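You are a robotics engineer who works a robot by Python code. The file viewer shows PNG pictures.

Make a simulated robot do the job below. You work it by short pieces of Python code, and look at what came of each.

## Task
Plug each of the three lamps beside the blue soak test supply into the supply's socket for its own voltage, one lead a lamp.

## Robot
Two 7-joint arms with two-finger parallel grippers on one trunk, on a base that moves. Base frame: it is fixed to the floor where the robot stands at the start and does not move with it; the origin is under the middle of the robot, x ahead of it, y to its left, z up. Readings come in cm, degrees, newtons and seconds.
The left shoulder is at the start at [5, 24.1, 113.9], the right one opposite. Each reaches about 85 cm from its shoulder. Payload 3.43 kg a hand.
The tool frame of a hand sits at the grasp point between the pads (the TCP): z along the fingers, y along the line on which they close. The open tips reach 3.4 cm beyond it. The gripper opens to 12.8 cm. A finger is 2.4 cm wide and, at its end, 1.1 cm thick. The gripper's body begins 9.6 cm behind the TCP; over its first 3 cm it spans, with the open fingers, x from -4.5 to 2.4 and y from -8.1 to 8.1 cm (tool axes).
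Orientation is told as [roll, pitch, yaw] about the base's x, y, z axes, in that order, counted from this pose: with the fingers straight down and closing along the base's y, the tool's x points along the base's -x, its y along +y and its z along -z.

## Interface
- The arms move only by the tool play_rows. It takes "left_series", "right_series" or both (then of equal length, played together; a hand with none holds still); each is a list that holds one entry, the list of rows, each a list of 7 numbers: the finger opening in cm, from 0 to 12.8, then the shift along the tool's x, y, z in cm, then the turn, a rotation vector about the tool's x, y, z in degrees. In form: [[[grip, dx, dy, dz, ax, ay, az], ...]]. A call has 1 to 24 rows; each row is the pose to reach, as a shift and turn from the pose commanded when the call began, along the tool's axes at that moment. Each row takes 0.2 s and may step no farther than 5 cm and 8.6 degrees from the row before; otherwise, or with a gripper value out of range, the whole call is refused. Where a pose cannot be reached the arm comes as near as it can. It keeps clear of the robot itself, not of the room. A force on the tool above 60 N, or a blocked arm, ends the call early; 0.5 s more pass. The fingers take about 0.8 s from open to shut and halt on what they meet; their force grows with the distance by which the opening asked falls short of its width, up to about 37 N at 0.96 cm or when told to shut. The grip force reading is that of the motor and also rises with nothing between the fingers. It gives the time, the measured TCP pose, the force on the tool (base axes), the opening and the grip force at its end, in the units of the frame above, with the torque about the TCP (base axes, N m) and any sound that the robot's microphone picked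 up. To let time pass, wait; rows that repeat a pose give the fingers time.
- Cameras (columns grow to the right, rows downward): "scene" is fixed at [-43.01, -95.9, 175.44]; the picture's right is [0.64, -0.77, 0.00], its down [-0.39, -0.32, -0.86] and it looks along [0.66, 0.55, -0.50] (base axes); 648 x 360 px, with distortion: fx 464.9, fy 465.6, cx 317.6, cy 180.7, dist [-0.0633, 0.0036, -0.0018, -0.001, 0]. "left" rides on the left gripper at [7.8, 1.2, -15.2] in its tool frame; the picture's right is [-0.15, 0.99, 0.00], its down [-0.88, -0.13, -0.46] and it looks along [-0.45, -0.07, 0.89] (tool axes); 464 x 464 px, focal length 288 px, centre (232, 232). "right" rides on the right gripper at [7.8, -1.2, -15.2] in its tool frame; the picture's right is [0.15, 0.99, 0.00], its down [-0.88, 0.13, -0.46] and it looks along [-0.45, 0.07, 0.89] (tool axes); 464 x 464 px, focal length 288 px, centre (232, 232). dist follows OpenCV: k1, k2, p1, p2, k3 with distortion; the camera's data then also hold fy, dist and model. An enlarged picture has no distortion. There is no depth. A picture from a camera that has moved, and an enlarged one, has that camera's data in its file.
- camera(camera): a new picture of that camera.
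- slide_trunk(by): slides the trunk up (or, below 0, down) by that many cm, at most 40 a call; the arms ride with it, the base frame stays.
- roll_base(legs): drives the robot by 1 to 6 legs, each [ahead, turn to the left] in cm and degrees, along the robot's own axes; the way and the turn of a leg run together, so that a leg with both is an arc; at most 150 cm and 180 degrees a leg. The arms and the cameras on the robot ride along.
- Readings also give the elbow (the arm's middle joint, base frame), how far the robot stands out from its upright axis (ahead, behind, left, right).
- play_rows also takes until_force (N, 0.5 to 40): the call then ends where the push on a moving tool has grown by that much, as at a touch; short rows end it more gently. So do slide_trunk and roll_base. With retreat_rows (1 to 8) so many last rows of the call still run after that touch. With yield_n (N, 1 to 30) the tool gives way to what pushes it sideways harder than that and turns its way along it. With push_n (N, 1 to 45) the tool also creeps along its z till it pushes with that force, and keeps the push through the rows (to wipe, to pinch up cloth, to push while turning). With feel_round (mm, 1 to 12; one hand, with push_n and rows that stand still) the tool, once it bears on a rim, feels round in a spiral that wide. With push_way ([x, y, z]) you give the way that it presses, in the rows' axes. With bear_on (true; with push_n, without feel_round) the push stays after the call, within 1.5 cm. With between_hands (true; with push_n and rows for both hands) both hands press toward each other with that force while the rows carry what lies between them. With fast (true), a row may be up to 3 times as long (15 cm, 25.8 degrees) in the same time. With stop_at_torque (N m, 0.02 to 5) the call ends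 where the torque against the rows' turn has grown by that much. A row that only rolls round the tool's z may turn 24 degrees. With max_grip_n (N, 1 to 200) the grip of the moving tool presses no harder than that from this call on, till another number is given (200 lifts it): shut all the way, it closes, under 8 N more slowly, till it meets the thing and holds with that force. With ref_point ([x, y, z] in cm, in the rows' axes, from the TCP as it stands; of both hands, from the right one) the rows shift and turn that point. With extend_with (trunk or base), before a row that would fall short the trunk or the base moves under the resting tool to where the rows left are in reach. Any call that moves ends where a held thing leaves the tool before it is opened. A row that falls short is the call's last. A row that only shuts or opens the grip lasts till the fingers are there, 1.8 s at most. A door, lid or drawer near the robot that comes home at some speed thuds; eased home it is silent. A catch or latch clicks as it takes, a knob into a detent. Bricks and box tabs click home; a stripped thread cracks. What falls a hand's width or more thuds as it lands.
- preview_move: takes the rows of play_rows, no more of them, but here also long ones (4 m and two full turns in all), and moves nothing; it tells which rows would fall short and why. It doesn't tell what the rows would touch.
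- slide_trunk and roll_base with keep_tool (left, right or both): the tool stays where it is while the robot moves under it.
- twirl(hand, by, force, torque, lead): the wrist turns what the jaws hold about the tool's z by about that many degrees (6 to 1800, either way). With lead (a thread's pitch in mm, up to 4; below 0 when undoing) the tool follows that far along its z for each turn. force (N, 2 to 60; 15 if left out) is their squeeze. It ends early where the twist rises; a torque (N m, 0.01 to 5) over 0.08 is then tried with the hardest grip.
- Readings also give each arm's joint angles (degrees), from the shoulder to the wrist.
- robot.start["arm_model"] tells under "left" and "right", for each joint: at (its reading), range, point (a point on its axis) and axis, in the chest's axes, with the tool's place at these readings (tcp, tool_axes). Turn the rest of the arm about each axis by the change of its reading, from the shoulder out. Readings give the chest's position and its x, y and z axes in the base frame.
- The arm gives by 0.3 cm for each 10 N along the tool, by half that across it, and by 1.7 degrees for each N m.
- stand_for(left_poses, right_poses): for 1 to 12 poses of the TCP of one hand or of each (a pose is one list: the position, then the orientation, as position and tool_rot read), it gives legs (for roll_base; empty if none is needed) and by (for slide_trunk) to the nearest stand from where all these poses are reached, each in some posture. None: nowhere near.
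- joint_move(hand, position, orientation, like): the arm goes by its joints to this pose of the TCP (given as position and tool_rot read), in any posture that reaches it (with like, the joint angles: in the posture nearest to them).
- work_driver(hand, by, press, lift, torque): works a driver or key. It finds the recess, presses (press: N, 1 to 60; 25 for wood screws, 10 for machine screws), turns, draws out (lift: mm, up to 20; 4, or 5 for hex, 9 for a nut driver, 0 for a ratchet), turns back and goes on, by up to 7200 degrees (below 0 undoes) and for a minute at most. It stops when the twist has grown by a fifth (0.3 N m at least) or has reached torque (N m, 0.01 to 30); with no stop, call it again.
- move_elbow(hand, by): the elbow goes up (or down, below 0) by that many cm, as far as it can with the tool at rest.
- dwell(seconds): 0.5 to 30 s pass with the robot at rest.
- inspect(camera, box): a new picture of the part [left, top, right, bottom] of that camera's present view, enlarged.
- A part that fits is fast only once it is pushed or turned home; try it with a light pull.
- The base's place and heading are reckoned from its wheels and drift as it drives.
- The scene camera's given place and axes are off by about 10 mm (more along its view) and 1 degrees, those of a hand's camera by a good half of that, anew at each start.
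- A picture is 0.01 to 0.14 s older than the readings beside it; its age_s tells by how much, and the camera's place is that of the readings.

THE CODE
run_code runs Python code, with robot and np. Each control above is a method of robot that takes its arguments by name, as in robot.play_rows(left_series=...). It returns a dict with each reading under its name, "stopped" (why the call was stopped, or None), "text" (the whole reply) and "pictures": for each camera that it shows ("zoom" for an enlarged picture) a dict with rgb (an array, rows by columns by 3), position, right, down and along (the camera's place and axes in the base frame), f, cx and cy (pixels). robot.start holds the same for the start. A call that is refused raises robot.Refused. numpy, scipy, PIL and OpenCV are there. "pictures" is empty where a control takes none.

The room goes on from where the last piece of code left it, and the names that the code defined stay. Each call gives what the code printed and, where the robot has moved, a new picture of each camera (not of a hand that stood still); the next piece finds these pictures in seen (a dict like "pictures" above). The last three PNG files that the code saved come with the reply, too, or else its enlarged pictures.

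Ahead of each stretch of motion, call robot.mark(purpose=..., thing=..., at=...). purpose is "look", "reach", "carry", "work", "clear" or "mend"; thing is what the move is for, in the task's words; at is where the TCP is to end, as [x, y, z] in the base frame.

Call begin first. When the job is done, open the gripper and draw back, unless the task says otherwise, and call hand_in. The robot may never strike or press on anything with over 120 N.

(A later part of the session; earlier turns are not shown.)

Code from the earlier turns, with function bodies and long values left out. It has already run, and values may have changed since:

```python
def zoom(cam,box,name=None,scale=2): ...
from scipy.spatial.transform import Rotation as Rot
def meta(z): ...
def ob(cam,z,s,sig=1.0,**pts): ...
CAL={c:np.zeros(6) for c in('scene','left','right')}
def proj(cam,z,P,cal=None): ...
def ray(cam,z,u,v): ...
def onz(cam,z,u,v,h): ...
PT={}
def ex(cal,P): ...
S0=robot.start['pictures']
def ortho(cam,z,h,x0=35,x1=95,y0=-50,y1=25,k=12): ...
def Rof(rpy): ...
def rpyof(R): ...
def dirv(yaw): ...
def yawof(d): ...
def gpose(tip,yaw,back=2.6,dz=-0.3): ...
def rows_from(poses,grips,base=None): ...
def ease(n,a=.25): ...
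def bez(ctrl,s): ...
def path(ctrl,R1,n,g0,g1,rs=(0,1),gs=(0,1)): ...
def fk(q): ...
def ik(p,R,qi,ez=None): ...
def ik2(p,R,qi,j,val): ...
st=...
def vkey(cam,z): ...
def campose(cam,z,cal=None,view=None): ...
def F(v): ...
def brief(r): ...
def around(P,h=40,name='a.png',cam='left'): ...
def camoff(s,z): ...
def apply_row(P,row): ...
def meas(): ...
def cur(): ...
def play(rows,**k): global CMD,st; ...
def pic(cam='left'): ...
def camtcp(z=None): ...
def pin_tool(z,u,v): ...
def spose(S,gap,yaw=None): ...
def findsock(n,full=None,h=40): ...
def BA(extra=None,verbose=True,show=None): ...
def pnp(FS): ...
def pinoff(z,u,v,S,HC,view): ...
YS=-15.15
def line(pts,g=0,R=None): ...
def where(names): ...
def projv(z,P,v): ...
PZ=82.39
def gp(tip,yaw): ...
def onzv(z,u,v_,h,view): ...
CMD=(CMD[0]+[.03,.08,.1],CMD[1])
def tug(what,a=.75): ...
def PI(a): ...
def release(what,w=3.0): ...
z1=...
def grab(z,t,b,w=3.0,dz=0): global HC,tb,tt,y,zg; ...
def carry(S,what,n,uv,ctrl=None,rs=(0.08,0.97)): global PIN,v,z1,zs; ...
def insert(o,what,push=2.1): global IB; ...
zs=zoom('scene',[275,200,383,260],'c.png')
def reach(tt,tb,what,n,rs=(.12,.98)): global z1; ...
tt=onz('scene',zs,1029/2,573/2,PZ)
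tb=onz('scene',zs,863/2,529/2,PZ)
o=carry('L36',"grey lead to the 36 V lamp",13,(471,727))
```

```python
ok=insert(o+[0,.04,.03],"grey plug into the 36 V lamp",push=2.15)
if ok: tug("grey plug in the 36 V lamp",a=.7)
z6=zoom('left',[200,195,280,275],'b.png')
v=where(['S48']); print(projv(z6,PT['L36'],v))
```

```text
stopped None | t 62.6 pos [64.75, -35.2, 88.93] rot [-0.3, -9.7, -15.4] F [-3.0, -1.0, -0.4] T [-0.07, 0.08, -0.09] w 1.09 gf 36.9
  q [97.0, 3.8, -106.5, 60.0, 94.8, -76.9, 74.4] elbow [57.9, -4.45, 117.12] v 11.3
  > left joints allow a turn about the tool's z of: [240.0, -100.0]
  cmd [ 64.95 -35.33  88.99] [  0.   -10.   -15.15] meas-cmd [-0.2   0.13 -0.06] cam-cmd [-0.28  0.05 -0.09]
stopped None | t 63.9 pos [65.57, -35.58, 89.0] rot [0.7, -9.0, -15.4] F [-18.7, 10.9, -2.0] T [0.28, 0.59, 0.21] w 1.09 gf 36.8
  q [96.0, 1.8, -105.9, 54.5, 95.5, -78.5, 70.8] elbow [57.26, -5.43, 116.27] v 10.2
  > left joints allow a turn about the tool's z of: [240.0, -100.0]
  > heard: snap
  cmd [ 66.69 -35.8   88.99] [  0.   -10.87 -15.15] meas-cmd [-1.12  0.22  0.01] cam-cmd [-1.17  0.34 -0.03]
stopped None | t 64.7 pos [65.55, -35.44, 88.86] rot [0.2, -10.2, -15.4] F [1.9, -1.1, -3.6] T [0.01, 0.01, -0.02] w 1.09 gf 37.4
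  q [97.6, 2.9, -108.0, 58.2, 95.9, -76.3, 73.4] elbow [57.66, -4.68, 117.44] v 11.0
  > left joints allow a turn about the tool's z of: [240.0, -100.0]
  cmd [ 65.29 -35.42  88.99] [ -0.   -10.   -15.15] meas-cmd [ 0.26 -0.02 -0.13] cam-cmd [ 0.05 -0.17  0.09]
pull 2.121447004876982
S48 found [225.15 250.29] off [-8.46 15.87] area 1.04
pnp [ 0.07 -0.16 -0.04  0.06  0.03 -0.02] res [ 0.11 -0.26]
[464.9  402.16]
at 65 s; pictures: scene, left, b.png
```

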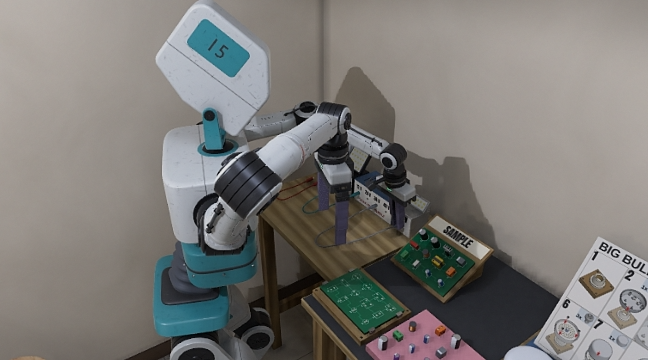

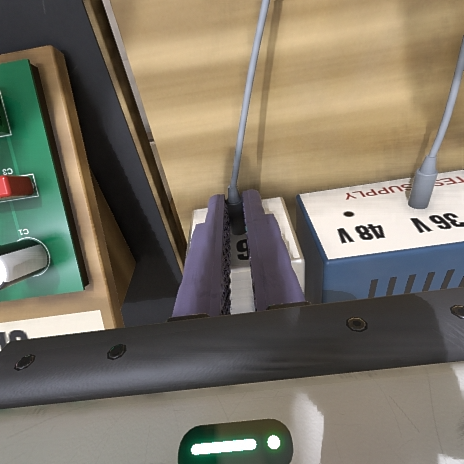

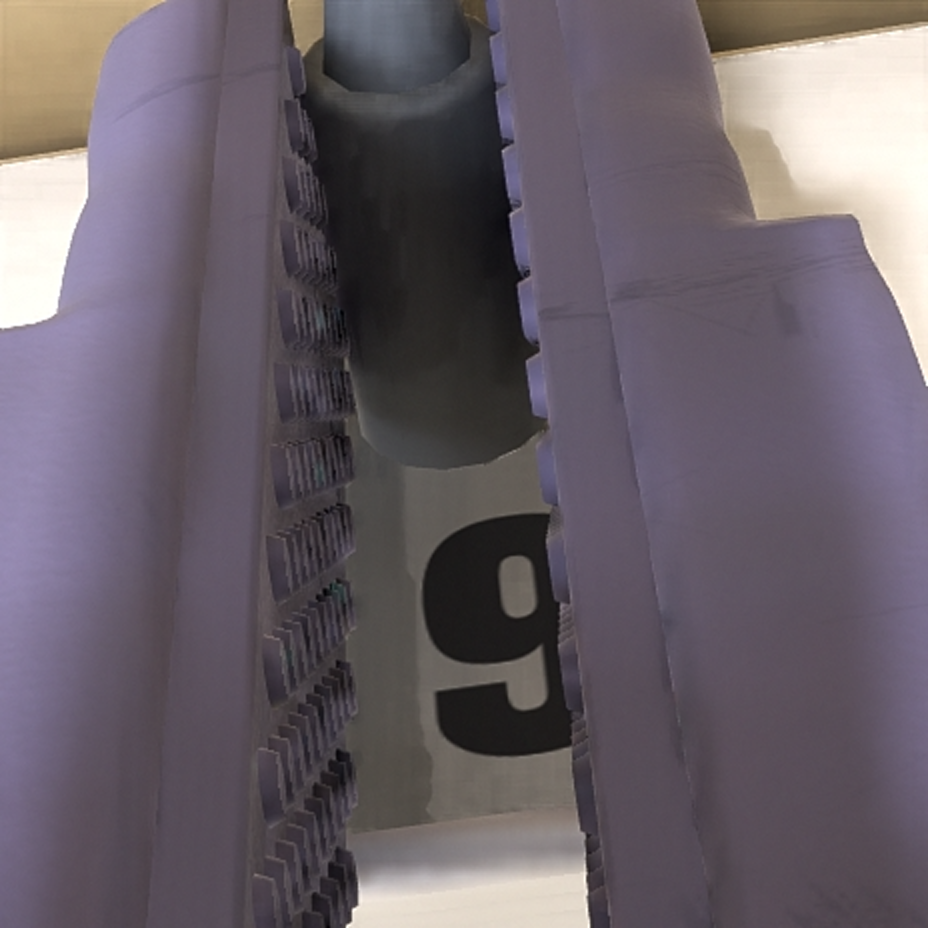

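```python
import copy
def vv(e): return e[0]*np.sin(np.radians(15.15))+e[1]*np.cos(np.radians(15.15))
Lo=dict(S0['left']);Lo['old']=True; Ro=dict(S0['right']);Ro['old']=True
print('wall foot v',[round(vv(a),1) for a in (onz('left',Lo,326,0,0),onz('left',Lo,287,165,0),onz('right',Ro,441,42,0),onz('right',Ro,340,198,0))])
keep=st
def after(a,t):
    x,y_,h=keep['robot x, y, heading']; h0=np.radians(h); t_=np.radians(t); ch=a*np.sinc(t_/2/np.pi)
    c=np.array(keep['chest position'])+ch*np.array([np.cos(h0+t_/2),np.sin(h0+t_/2),0]); H=h0+t_
    return {'chest position':c,'chest axes':[[np.cos(H),np.sin(H),0],[-np.sin(H),np.cos(H),0],[0,0,1]]}
T={'r1':gp(PT['r1t'],-6),'r2':gp(PT['r2t'],-6),'r2b':gp(PT['r2t']+[-1,-1,0],15),'S24':spose(PT['S24'],-2.1),'L24':spose(PT['L24'],.7)}
for a,t in ((0,0),(-7,15),(-8,15),(-9,12),(-11,8),(-14,0),(-18,-10),(-22,-20)):
    st=after(a,t); s=''
    for n,(p,R) in T.items():
        q,e,el=ik(p,R,np.array([110,50,-120,90,90,-70,65.]),118.5); s+=f' {n}: v{vv(el):.1f} j4 {q[3]:.0f} j3 {q[2]:.0f} e{e:.1f} |'
    print(a,t,st['chest position'][:2],s)
st=keep
```

```text
wall foot v [np.float64(50.3), np.float64(48.7), np.float64(48.8), np.float64(49.3)]
0 0 [14.75 -4.55]  r1: v45.3 j4 115 j3 -140 e0.0 | r2: v47.6 j4 115 j3 -147 e0.0 | r2b: v45.5 j4 116 j3 -141 e0.0 | S24: v27.4 j4 90 j3 -110 e0.0 | L24: v44.8 j4 109 j3 -130 e0.0 |
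-7 15 [ 8.51 -1.42]  r1: v40.4 j4 81 j3 -120 e0.0 | r2: v42.9 j4 83 j3 -121 e0.0 | r2b: v40.9 j4 83 j3 -120 e0.0 | S24: v17.3 j4 36 j3 -129 e0.0 | L24: v39.3 j4 73 j3 -114 e0.0 |
-8 15 [ 7.62 -0.98]  r1: v39.8 j4 78 j3 -120 e0.0 | r2: v42.4 j4 80 j3 -121 e0.0 | r2b: v40.2 j4 80 j3 -120 e0.0 | S24: v15.3 j4 27 j3 -139 e0.0 | L24: v38.5 j4 70 j3 -115 e0.0 |
-9 12 [ 6.83 -0.32]  r1: v40.0 j4 79 j3 -121 e0.0 | r2: v42.6 j4 81 j3 -122 e0.0 | r2b: v40.5 j4 81 j3 -121 e0.0 | S24: v15.9 j4 30 j3 -137 e0.0 | L24: v38.8 j4 71 j3 -115 e0.0 |
-11 8 [5.24 0.96]  r1: v39.9 j4 78 j3 -122 e0.0 | r2: v42.5 j4 81 j3 -124 e0.0 | r2b: v40.4 j4 80 j3 -122 e0.0 | S24: v15.3 j4 26 j3 -141 e0.0 | L24: v38.7 j4 70 j3 -117 e0.0 |
-14 0 [3.16 3.3 ]  r1: v40.4 j4 80 j3 -125 e0.0 | r2: v42.9 j4 82 j3 -127 e0.0 | r2b: v40.8 j4 81 j3 -125 e0.0 | S24: v16.1 j4 30 j3 -138 e0.0 | L24: v39.1 j4 72 j3 -119 e0.0 |
-18 -10 [0.8  6.79]  r1: v40.7 j4 81 j3 -130 e0.0 | r2: v43.3 j4 83 j3 -134 e0.0 | r2b: v41.1 j4 82 j3 -131 e0.0 | S24: v16.6 j4 31 j3 -138 e0.0 | L24: v39.5 j4 73 j3 -124 e0.0 |
-22 -20 [-0.97 10.68]  r1: v41.0 j4 81 j3 -140 e0.0 | r2: v43.8 j4 84 j3 -147 e0.0 | r2b: v41.5 j4 83 j3 -141 e0.0 | S24: v17.1 j4 33 j3 -139 e0.0 | L24: v39.8 j4 74 j3 -131 e0.0 |
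at 65 s; pictures: none, as the robot has not moved
```

```python
release('grey plug in the 36 V lamp')
p=CMD[0]+[0,0,6]-2*dirv(YS)+5*dirv(YS+90)
robot.mark(purpose='clear',thing='grey plug in the 36 V lamp',at=F(p))
play(path([CMD[0]+[0,0,4.5]-.3*dirv(YS),CMD[0]+[0,0,6]-1*dirv(YS),p],Rof([0,-10,-18]),6,3,3))
before=st
robot.mark(purpose='reach',thing='red lead, first plug',at=F(T['r1'][0]))
st=robot.roll_base(legs=[[-6.6,14.2]]); brief(st); print(st['robot x, y, heading'],st['chest position'])
CMD=((meas()[0]+camtcp())/2,Rof([0,-10,st['left_tool_rot'][2]])); print(CMD[0])
z1=zoom('left',[0,0,464,464],'a.png')
for n in ('S24','S48','L24','r1t','r2t'): print(n,2*proj('left',z1,PT[n]))
```

```text
stopped None | t 65.4 pos [65.31, -35.28, 89.06] rot [0.2, -10.2, -15.4] F [0.5, 0.0, -0.9] T [-0.01, -0.01, 0.01] w 3.01 gf 0.0
  q [97.7, 2.9, -107.9, 58.5, 96.0, -76.4, 73.6] elbow [57.53, -4.92, 117.65] v 10.7
  > left_mean force: [0.81, -0.53, -1.45]
  > left joints allow a turn about the tool's z of: [240.0, -100.0]
  cmd [ 65.29 -35.42  88.99] [ -0.   -10.   -15.15] meas-cmd [0.02 0.14 0.07] cam-cmd [ 0.02 -0.02 -0.04]
stopped None | t 67.2 pos [64.74, -29.81, 95.0] rot [-0.2, -10.0, -17.7] F [0.7, 0.2, -0.9] T [0.02, 0.0, 0.05] w 3.01 gf 0.1
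  q [105.6, 15.1, -105.4, 76.6, 97.7, -80.1, 76.0] elbow [60.31, 1.19, 121.39] v 17.4
  > left joints allow a turn about the tool's z of: [240.0, -100.0]
  cmd [ 64.67 -30.07  94.99] [  0. -10. -18.] meas-cmd [0.07 0.26 0.01] cam-cmd [0.1  0.14 0.14]
stopped None | t 68.8 pos [63.55, -14.02, 94.97] rot [-0.1, -9.9, -3.7] F [0.4, 0.9, 0.7] T [-0.02, -0.03, 0.01] w 3.01 gf 0.0
  q [105.5, 15.1, -105.4, 76.5, 97.6, -80.2, 76.0] elbow [51.27, 15.08, 121.22] v 28.3
[9.25, -1.31, -19.7] [8.73, -1.48, 113.73]
[ 63.55 -14.02  95.01]
S24 [406.52 501.49]
S48 [219.17 498.28]
L24 [819.03 508.34]
r1t [834.88 421.81]
r2t [908.87 413.72]
at 69 s; pictures: scene, right, left, a.png
```

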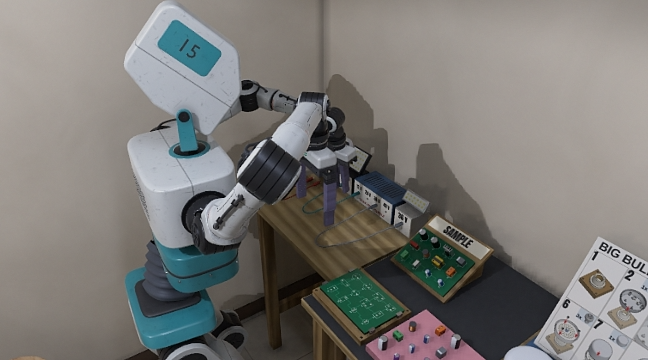

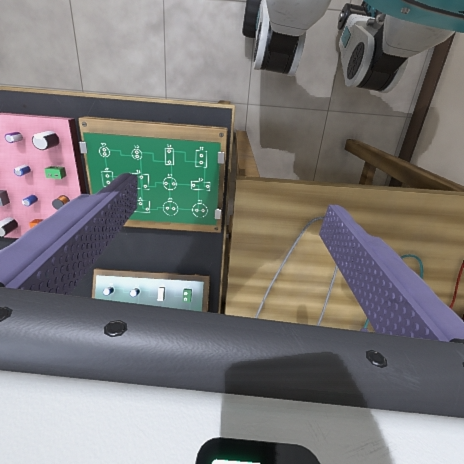

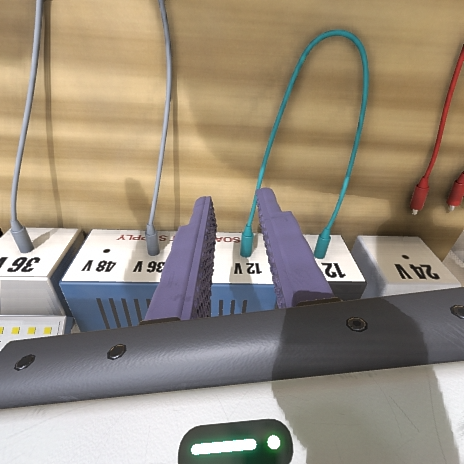

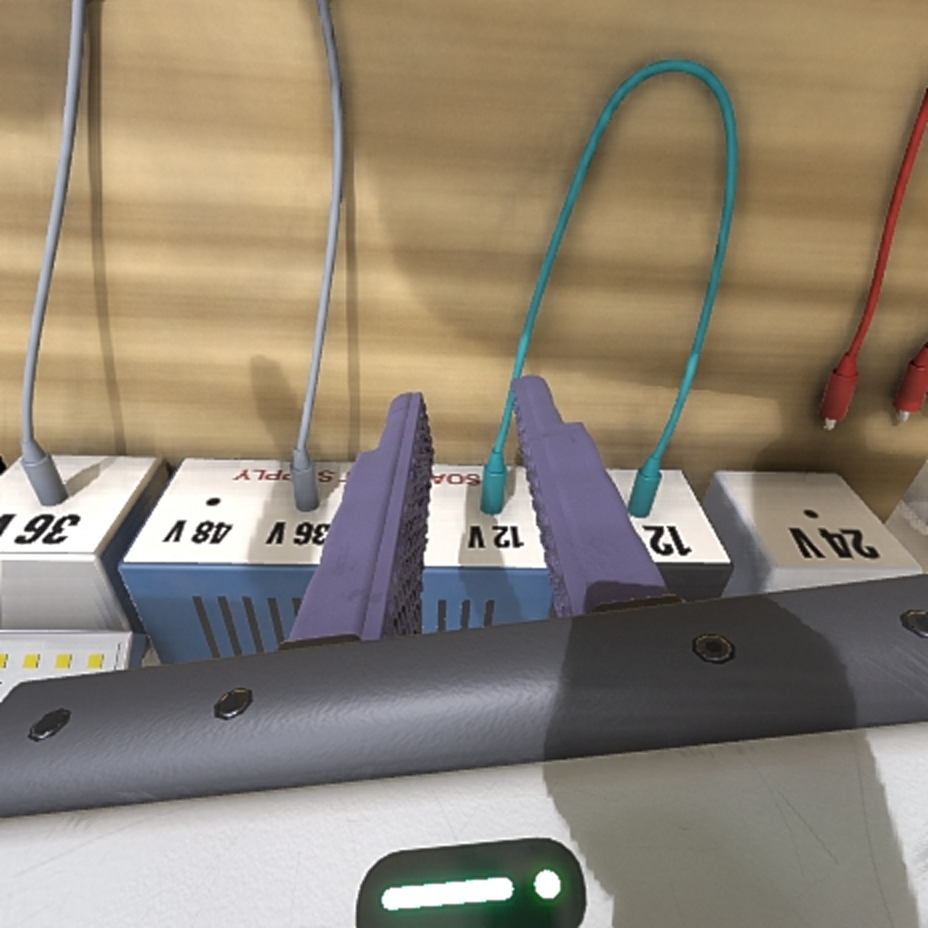

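```python
full=pic(); FS={n:findsock(n,full) for n in ('S48','L24')}
A=np.array([PT[n] for n in FS]); B=np.array([onz('left',z,c[0],c[1],PT[n][2]) for n,(z,c) in FS.items()]); print(B-A)
dth=yawof(B[1]-B[0])-yawof(A[1]-A[0]); D=Rot.from_euler('z',dth,degrees=True).as_matrix(); tr=B.mean(0)-D@A.mean(0); print(dth,tr)
PT_old=dict(PT)
for n in PT: PT[n]=D@PT[n]+tr
d=CAL['drift']; CAL['drift']=np.r_[(D@[d[0],d[1],0]+tr)[:2],d[2]+dth]; YS+=dth; print(YS)
tt,tb=PT['r1t'],PT['r1b']; y=yawof(tt-tb); p,R=gp(tt,y); print(p,y,2*proj('left',z1,tt))
for ez in (114,118,121):
    q,e,el=ik(p,R,np.array([110,50,-120,90,90,-70,65.]),ez); print(ez,q.round(0),vv(el))
rows=path([CMD[0]+[2,10,0],p+[0,0,9],p+[0,0,2]],R,11,3,3)
print(robot.preview_move(left_series=[rows])['text'])
print(robot.preview_move(left_series=[rows_from([(p,R),spose(PT['S24'],.7),spose(PT['S24'],-2.3)],[3]*3)])['text'])
zoom('right',[380,0,464,200],'a.png')
zw=zoom('right',[264,0,464,200],'a.png')
```

```text
S48 found [212.83 243.24] off [-16.68  10.42] area 1.01
L24 found [205.95 249.56] off [-23.35  16.57] area 1.03
[[ 0.15 -0.4   0.  ]
 [ 0.33 -0.38  0.  ]]
-0.30221791848191515 [0.31 0.   0.  ]
-15.452217918481916
[71.97  4.47 85.6 ] -6.165435265724443 [826.58 428.12]
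114 [  92.   42. -102.   82.   85.  -74.   55.] 41.62630125584293
118 [ 102.   39. -118.   82.   94.  -65.   55.] 40.54705440694382
121 [ 109.   36. -130.   82.  102.  -59.   54.] 39.091516339989425
every row is in reach
every row is in reach
at 69 s; pictures: scene, a.png
```

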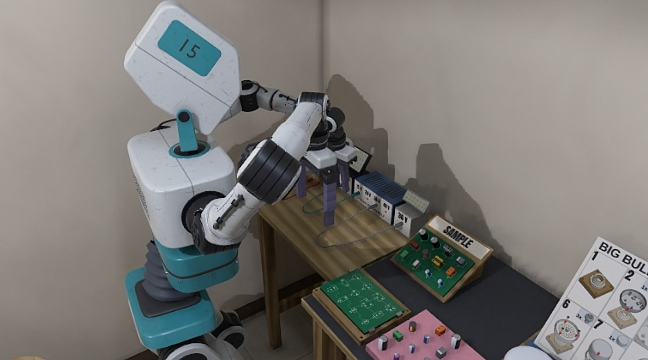

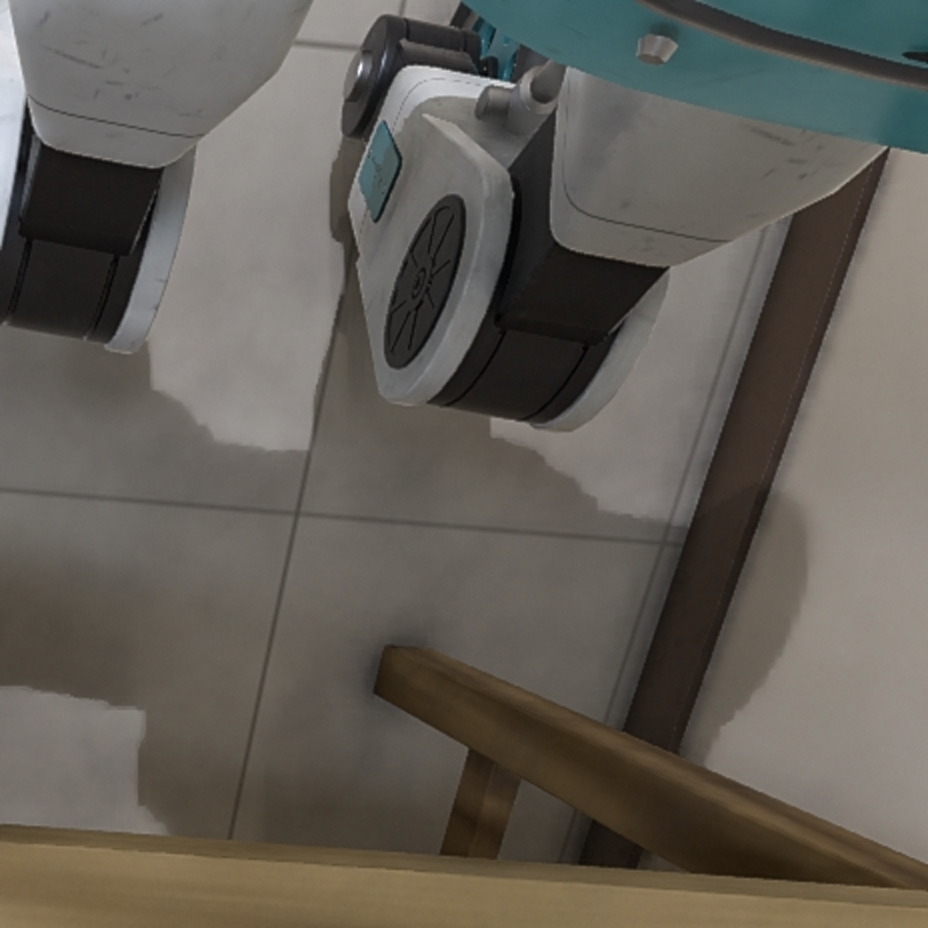

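```python
print([round(vv(onz('right',zw,a/2,b/2,0)),1) for a,b in ((793,217),(623,730))])
robot.mark(purpose='reach',thing='red lead, first plug (elbow clear of the wall)',at=F(p))
st=robot.move_elbow(hand='left',by=5); brief(st)
play(rows)
z1=around((tt+tb)/2,h=50,name='a.png'); print(2*proj('left',z1,tt),2*proj('left',z1,tb))
```

```text
[np.float64(50.8), np.float64(50.6)]
stopped None | t 69.6 pos [63.51, -14.03, 94.97] rot [0.0, -10.0, -3.7] F [0.2, -0.2, 0.2] T [0.02, 0.0, 0.0] w 3.01 gf 0.0
  q [114.6, 11.3, -120.1, 76.5, 110.5, -70.6, 73.5] elbow [49.89, 13.99, 125.68] v 26.9
stopped None | t 72.3 pos [71.86, 4.34, 87.59] rot [-0.2, -10.0, -5.8] F [-0.8, -0.2, 0.2] T [0.0, -0.01, 0.02] w 3.01 gf 0.0
  q [106.9, 38.7, -122.0, 82.8, 98.0, -65.2, 54.9] elbow [50.88, 28.35, 119.97] v 41.0
  > left joints allow a turn about the tool's z of: [220.0, -120.0]
  cmd [71.97  4.47 87.6 ] [  0.   -10.    -6.17] meas-cmd [-0.11 -0.13 -0.01] cam-cmd [-0.12 -0.02  0.14]
[502.94 683.6 ] [429.71 218.77]
at 72 s; pictures: scene, left, a.png
```

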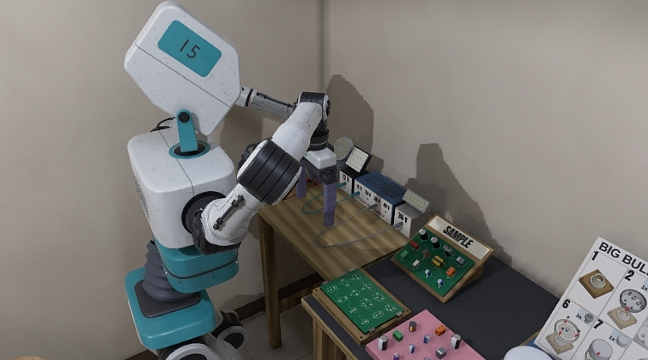

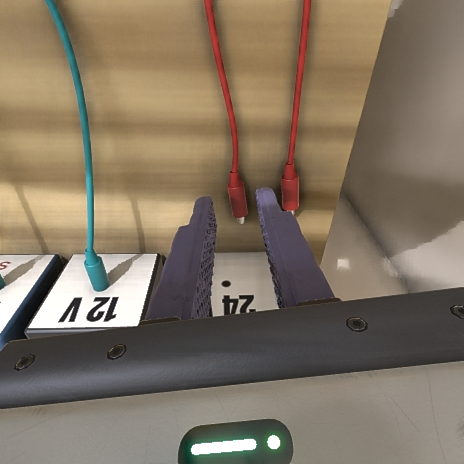

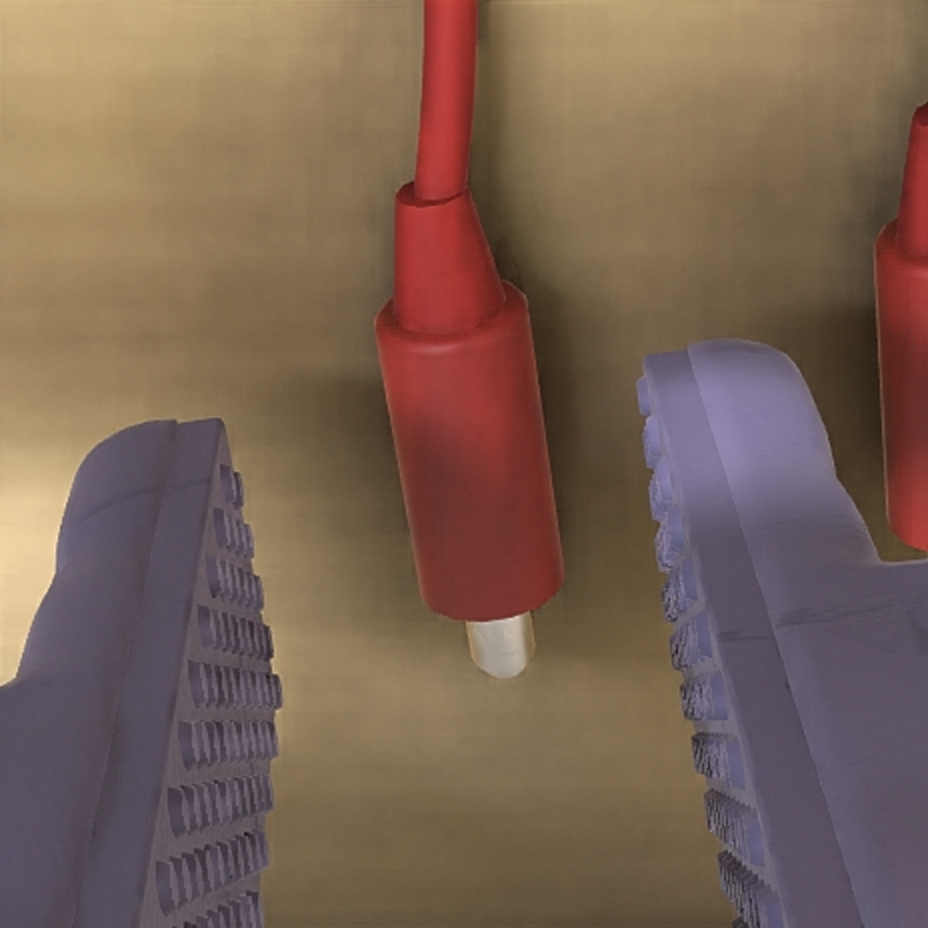

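```python
grab(z1,(504,672),(433,194),dz=0)
v=where(['L24'])
```

```text
[75.01  4.17 82.39] [70.48  4.69 82.39] -6.523916467880724 4.567614960011914
[71.93  4.55 85.6 ] [71.97  4.47 87.6 ]
stopped None | t 73.5 pos [71.67, 4.42, 85.56] rot [-0.1, -9.9, -6.5] F [0.9, -0.2, 0.3] T [-0.01, 0.0, 0.01] w 3.01 gf 0.0
  q [104.6, 38.5, -122.3, 82.7, 96.6, -63.2, 55.2] elbow [51.12, 27.99, 118.84] v 40.7
  > left joints allow a turn about the tool's z of: [220.0, -120.0]
  cmd [71.93  4.55 85.6 ] [  0.   -10.    -6.52] meas-cmd [-0.26 -0.13 -0.04] cam-cmd [-0.2  -0.19 -0.07]
stopped None | t 74.2 pos [71.67, 4.42, 85.56] rot [-0.1, -9.9, -6.5] F [-0.4, 0.8, -0.7] T [0.0, -0.01, 0.02] w 1.13 gf 37.3
  q [104.6, 38.5, -122.3, 82.6, 96.6, -63.2, 55.1] elbow [51.12, 27.99, 118.84] v 40.7
  > left_mean force: [-0.01, -0.3, -0.23]
  > left joints allow a turn about the tool's z of: [220.0, -120.0]
  cmd [71.93  4.55 85.6 ] [  0.   -10.    -6.52] meas-cmd [-0.26 -0.13 -0.04] cam-cmd [-0.2  -0.19 -0.07]
cam z 99.36555834830382 99.37 HC 16.951852782767943
pnp [0. 0. 0. 0. 0. 0.] res []
at 74 s; pictures: scene, left, b.png
```

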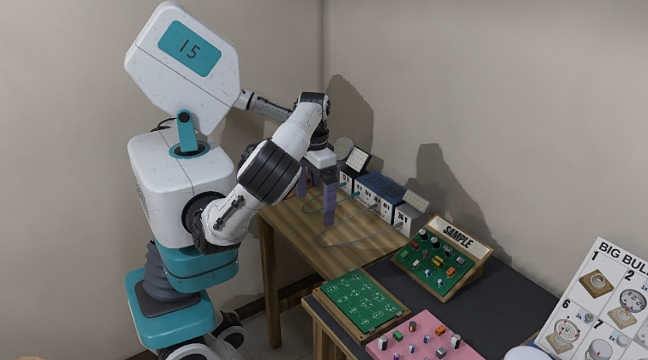

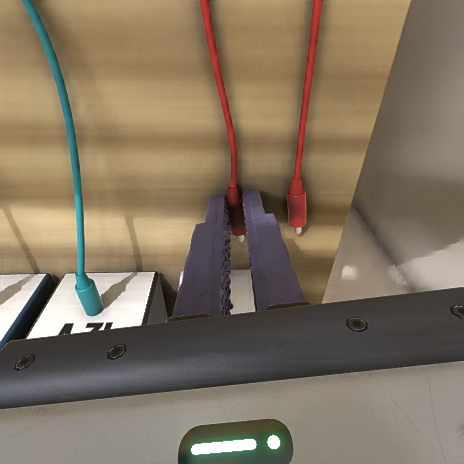

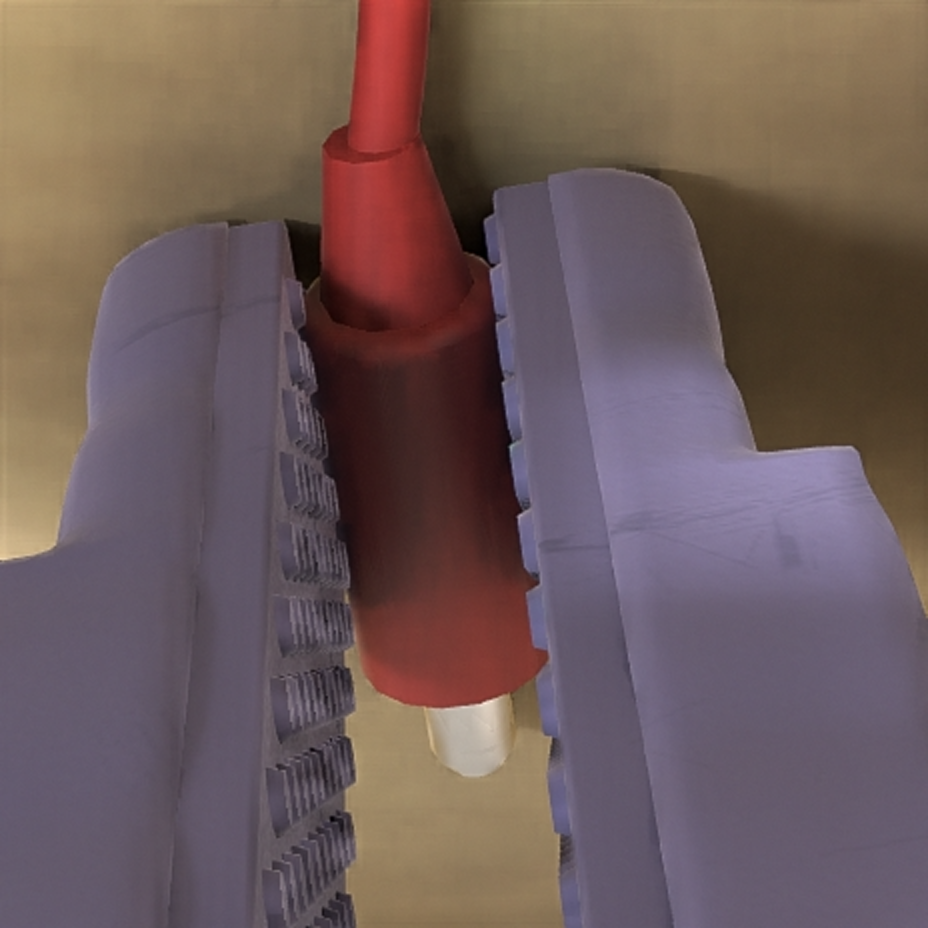

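```python
FREE=['S24','S48','L24']; HC=16.97
p,R=spose(PT['S24'],.7); n_=dirv(YS); l_=dirv(YS+90)
ctrl=[CMD[0]+[0,0,8]-.5*n_,CMD[0]+[0,0,9]-2*n_-8*l_,p-4*n_+[0,0,6],p-3.5*n_+[0,0,1.2]]
okp=True
for s in ease(18):
    b=bez([CMD[0]]+ctrl+[p],s); dv=(b-PT['S24'])@l_; print(round((b-PT['S24'])@n_,1),round(dv,1),round(b[2]-3.6,1),end=' | ')
    if 2.3<dv<15.5 and b[2]-3.6<86.8: okp=False
print(okp)
if okp:
    o=carry('S24',"red lead to the supply's 24 V socket",18,(472,734),ctrl=ctrl)
```

```text
-6.7 23.1 82.3 | -6.8 23.0 83.2 | -6.9 22.7 84.6 | -7.1 21.8 86.2 | -7.4 20.0 87.7 | -7.6 17.7 88.8 | -7.8 14.9 89.5 | -7.8 12.0 89.8 | -7.8 9.1 89.8 | -7.7 6.4 89.5 | -7.4 4.1 89.0 | -7.0 2.3 88.2 | -6.5 1.1 87.4 | -5.7 0.3 86.5 | -5.0 0.1 85.9 | -4.4 0.1 85.5 | -4.0 0.1 85.3 | -3.9 0.1 85.3 | True
PIN [-2.34 -0.06  3.59]
every row is in reach
stopped None | t 78.3 pos [68.49, -18.3, 88.87] rot [-0.2, -9.9, -15.2] F [0.4, 0.5, -0.5] T [0.01, -0.02, -0.02] w 1.13 gf 37.0
  q [98.7, 3.4, -113.1, 52.9, 103.1, -71.4, 52.3] elbow [50.39, 8.97, 117.49] v 22.2
  > left joints allow a turn about the tool's z of: [220.0, -120.0]
  cmd [ 68.49 -18.45  88.84] [ -0.   -10.   -15.45] meas-cmd [-0.    0.15  0.03] cam-cmd [-0.02  0.16 -0.05]
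S24 found [241.43 222.2 ] off [ 6.94 -8.93] area 1.03
S48 found [236.58 223.06] off [ 4.44 -7.03] area 1.02
pnp [-0.08  0.1   0.07 -0.03 -0.02  0.05] res [-0.34  0.63  0.22 -0.47]
[482.31 607.8 ]
scene socket [638.62 355.86]
gap, left, up [ 0.59 -0.04  0.05]
scene tip [621.71 363.12]
at 78 s; pictures: scene, left, a.png, b.png
```

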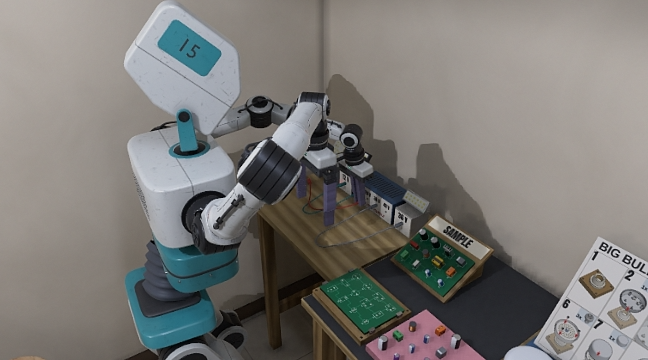

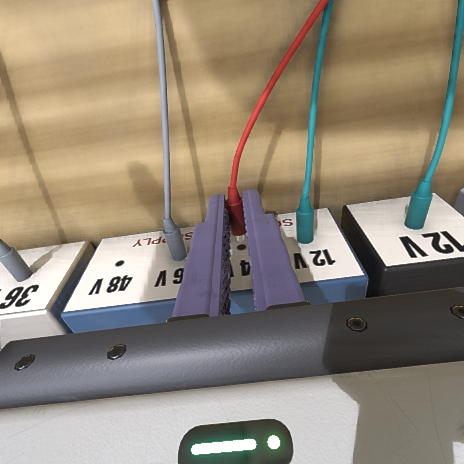

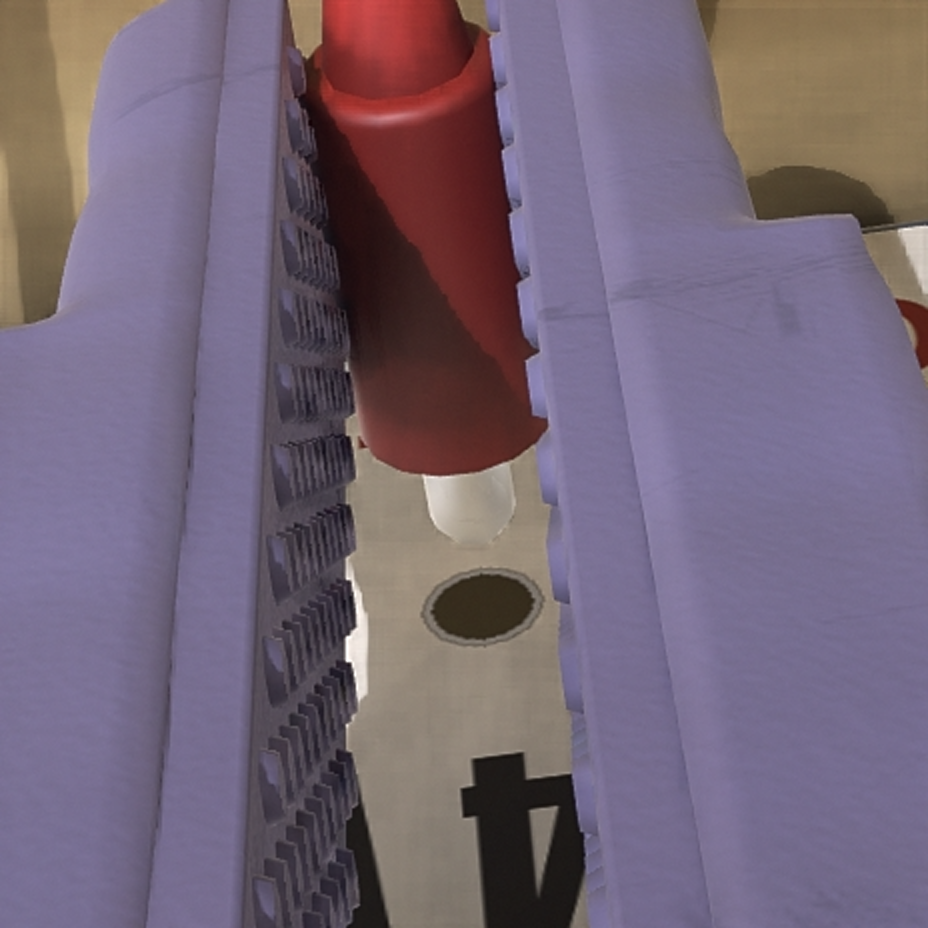

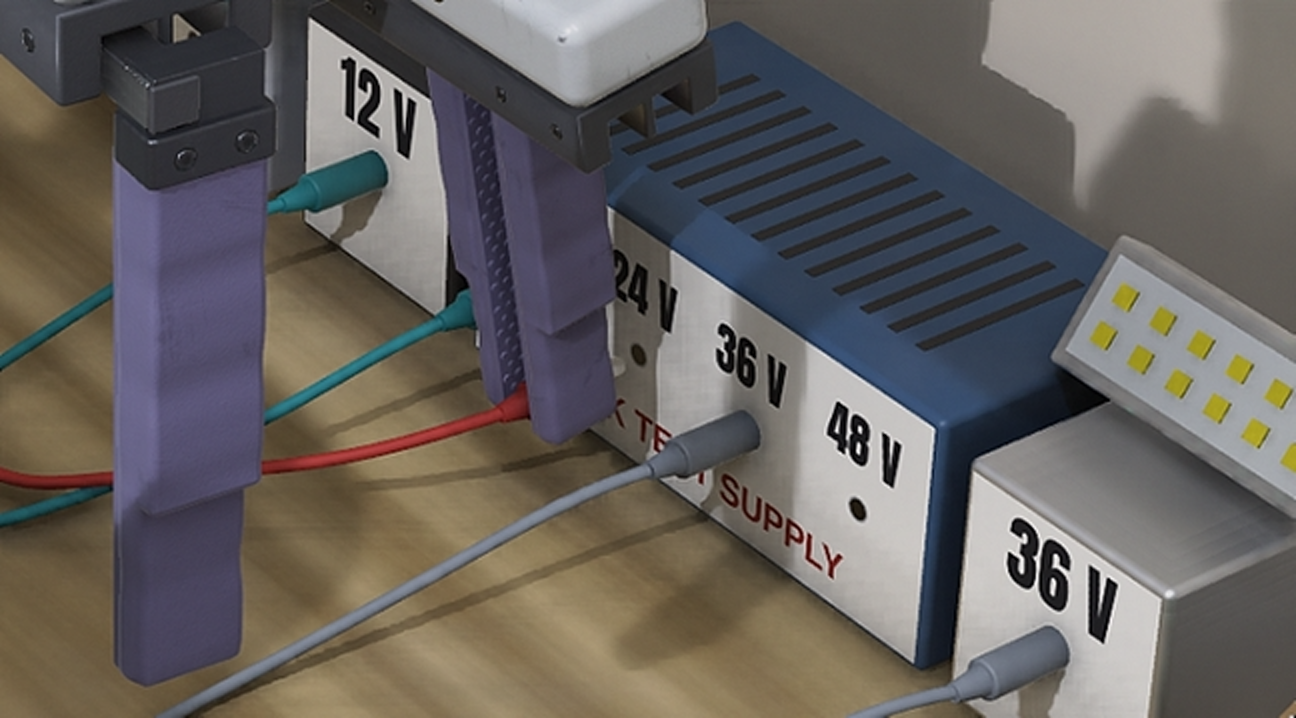

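```python
ok=insert(o+[-.04,.02,.06],"red plug into the supply's 24 V socket",push=2.15)
if ok: tug("red plug in the supply",a=.72)
z6=zoom('left',[200,195,280,275],'b.png')
v=where(['S48']); print(projv(z6,PT['S24'],v))
zs=zoom('scene',[262,165,370,225],'c.png')
zr=zoom('right',[364,240,464,340],'a.png')
```

```text
stopped None | t 79.4 pos [69.27, -18.44, 88.92] rot [0.0, -9.8, -15.1] F [-1.2, 4.0, -1.5] T [0.13, 0.05, 0.08] w 1.13 gf 36.5
  q [97.8, 1.7, -112.5, 48.4, 103.4, -72.6, 49.7] elbow [50.4, 7.88, 117.02] v 21.1
  > left joints allow a turn about the tool's z of: [220.0, -120.0]
  cmd [ 69.36 -18.71  88.96] [  0.   -10.   -15.45] meas-cmd [-0.09  0.27 -0.04] cam-cmd [ 0.01  0.21 -0.02]
stopped None | t 80.8 pos [70.13, -18.79, 88.94] rot [0.3, -8.8, -15.3] F [-20.3, 12.1, 1.6] T [0.36, 0.49, 0.16] w 1.13 gf 36.8
  q [96.0, -1.2, -111.5, 40.8, 104.0, -74.8, 45.3] elbow [49.91, 6.43, 116.28] v 19.6
  > left joints allow a turn about the tool's z of: [210.0, -130.0]
  > heard: snap
  cmd [ 71.1  -19.19  88.96] [  0.   -10.87 -15.45] meas-cmd [-0.97  0.4  -0.02] cam-cmd [-1.08  0.34  0.  ]
stopped None | t 81.7 pos [70.0, -18.7, 88.86] rot [0.2, -10.2, -15.3] F [4.7, 1.6, -0.2] T [0.07, -0.16, 0.09] w 1.13 gf 36.9
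  q [97.9, 0.6, -114.0, 46.3, 104.8, -71.9, 48.2] elbow [50.02, 7.52, 117.34] v 20.7
  > left joints allow a turn about the tool's z of: [220.0, -130.0]
  cmd [ 69.72 -18.81  88.96] [  0.   -10.   -15.45] meas-cmd [ 0.28  0.11 -0.1 ] cam-cmd [ 0.28 -0.02 -0.14]
pull 4.103813564405391
S48 found [225.85 230.32] off [-3.19 -3.9 ] area 1.02
pnp [ 0.03  0.04  0.01 -0.02  0.01 -0.01] res [0.05 0.07]
[459.45 414.99]
at 82 s; pictures: scene, left, b.png, c.png, a.png
```

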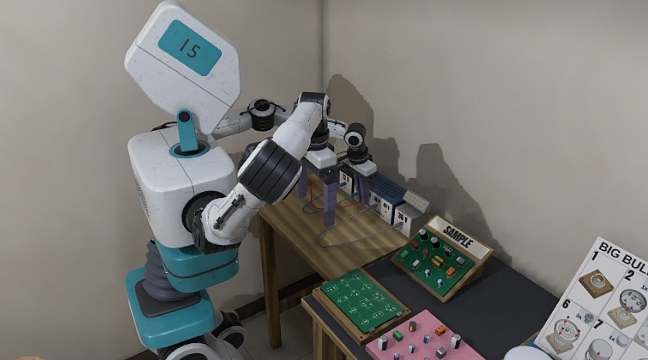

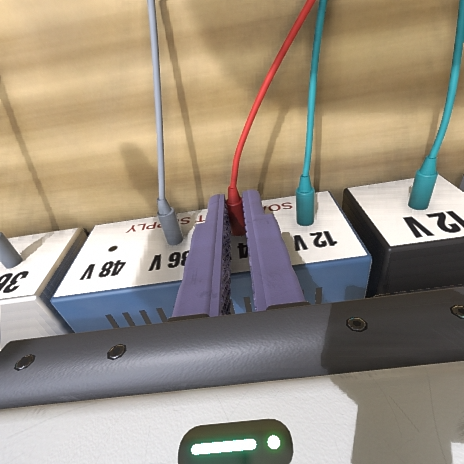

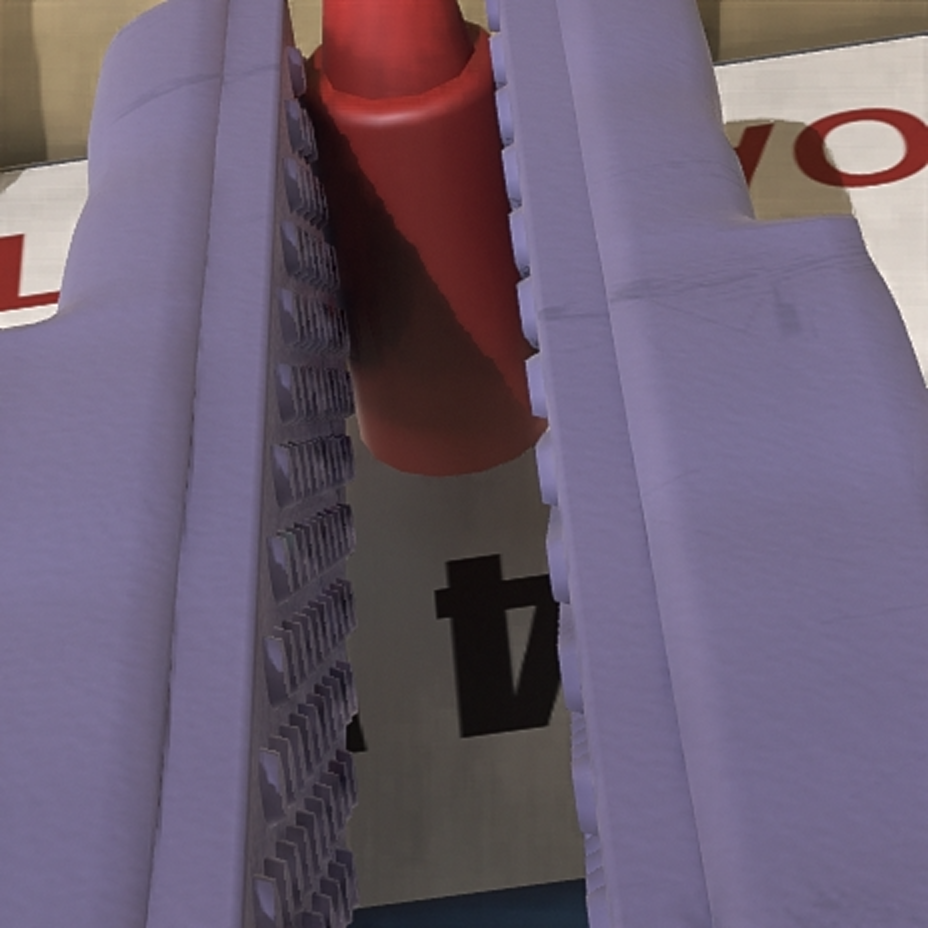

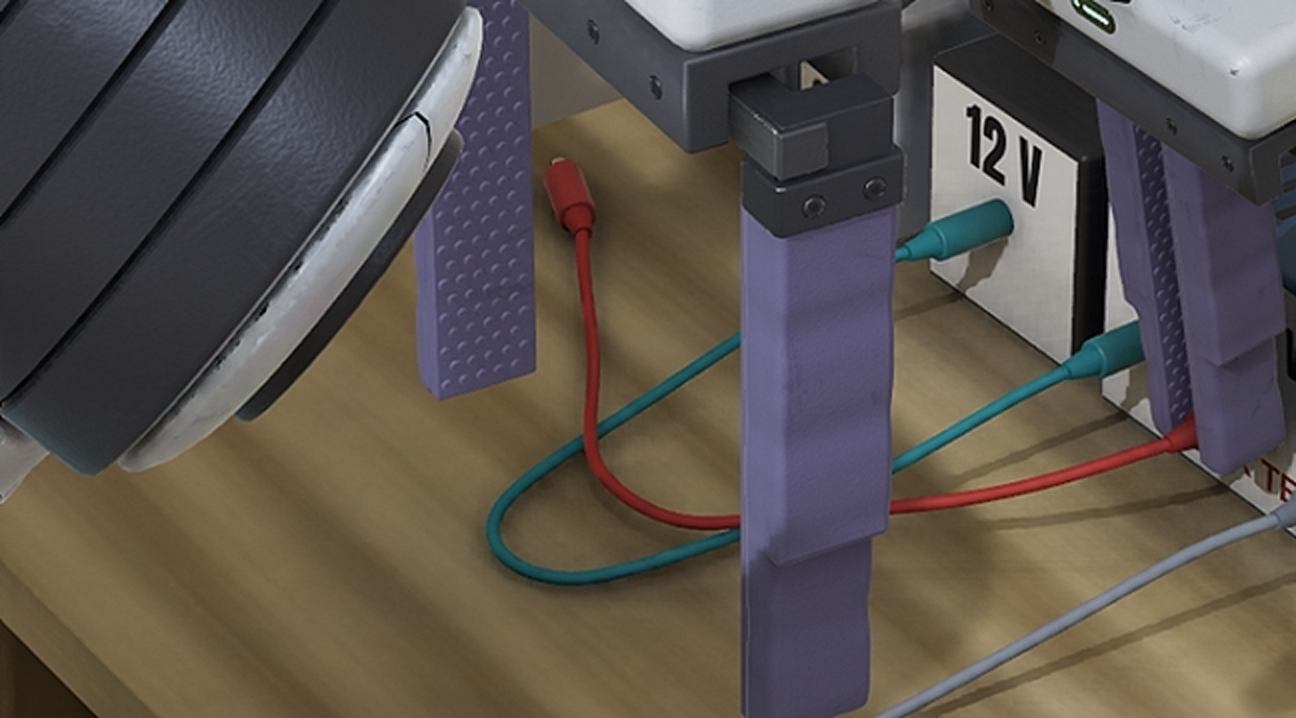

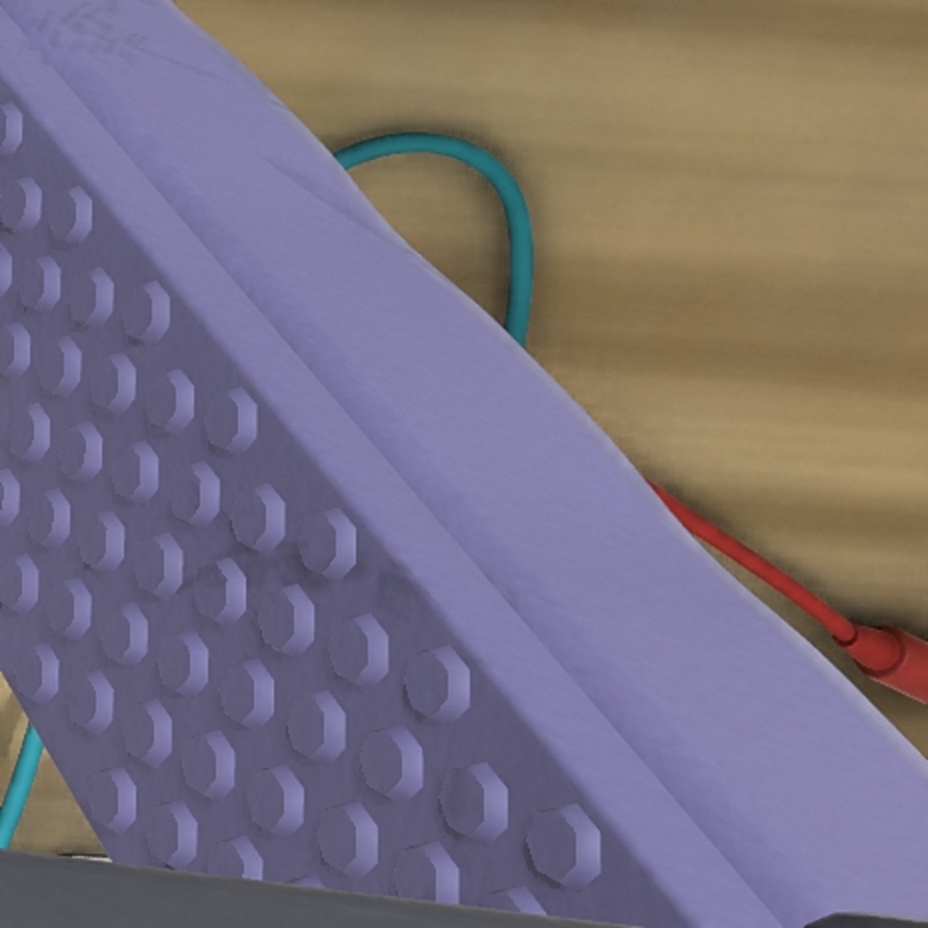

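```python
tt=onz('scene',zs,557/2,162/2,PZ); tb=onz('scene',zs,582/2,231/2,PZ); y=yawof(tt-tb); print(tt,tb,y,np.linalg.norm(tt-tb),onz('right',zr,848/2,636/2,PZ))
p,R=gp(tt,y); print('from face',(p-PT['L24'])@n_,(p-PT['L24'])@l_)
ev=[]
for ez in (114,118,121):
    q,e,el=ik(p,R,np.array([110,40,-120,80,90,-70,110.]),ez); print(ez,q.round(0),vv(el)); ev.append(vv(el))
if max(ev)<42.5 and (p-PT['L24'])@n_<-5:
    release('red plug in the supply')
    reach(tt,tb,'red lead, second plug',17)
```

```text
[73.64  9.27 82.39] [70.92  5.8  82.39] 51.90201339249986 4.407391892950703 [70.64  5.57 82.39]
from face -7.4894553678886355 2.87599849019201
114 [  92.   39. -102.   77.   85.  -83.  111.] 40.05864727243859
118 [ 102.   36. -119.   77.   95.  -75.  111.] 38.8973860824263
121 [ 108.   32. -131.   77.  104.  -68.  110.] 37.3227944115884
stopped None | t 82.8 pos [69.98, -18.7, 88.86] rot [0.2, -10.2, -15.3] F [0.1, 0.2, -0.4] T [-0.02, -0.03, -0.01] w 2.99 gf 0.1
  q [97.8, 0.5, -114.0, 46.0, 104.8, -72.0, 48.0] elbow [50.48, 7.47, 116.96] v 20.8
  > left_mean force: [0.23, -0.29, -0.35]
  > left joints allow a turn about the tool's z of: [220.0, -130.0]
  cmd [ 69.72 -18.81  88.96] [  0.   -10.   -15.45] meas-cmd [ 0.26  0.11 -0.1 ] cam-cmd [ 0.26 -0.02 -0.15]
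[73.64  9.27 82.39] [70.92  5.8  82.39] 51.90201339249986
every row is in reach
stopped None | t 86.5 pos [71.56, 6.68, 87.42] rot [0.0, -10.1, 51.9] F [-0.4, 0.8, 0.0] T [-0.01, -0.01, 0.01] w 2.99 gf 0.1
  q [106.1, 34.6, -123.2, 77.5, 99.1, -73.8, 110.7] elbow [51.32, 25.81, 119.97] v 38.7
  > left joints allow a turn about the tool's z of: [280.0, -60.0]
  cmd [71.67  6.76 87.6 ] [ -0.  -10.   51.9] meas-cmd [-0.11 -0.08 -0.18] cam-cmd [-0.06 -0.19 -0.17]
[496.92 682.28] [423.07 226.54]
at 87 s; pictures: scene, left, a.png
```

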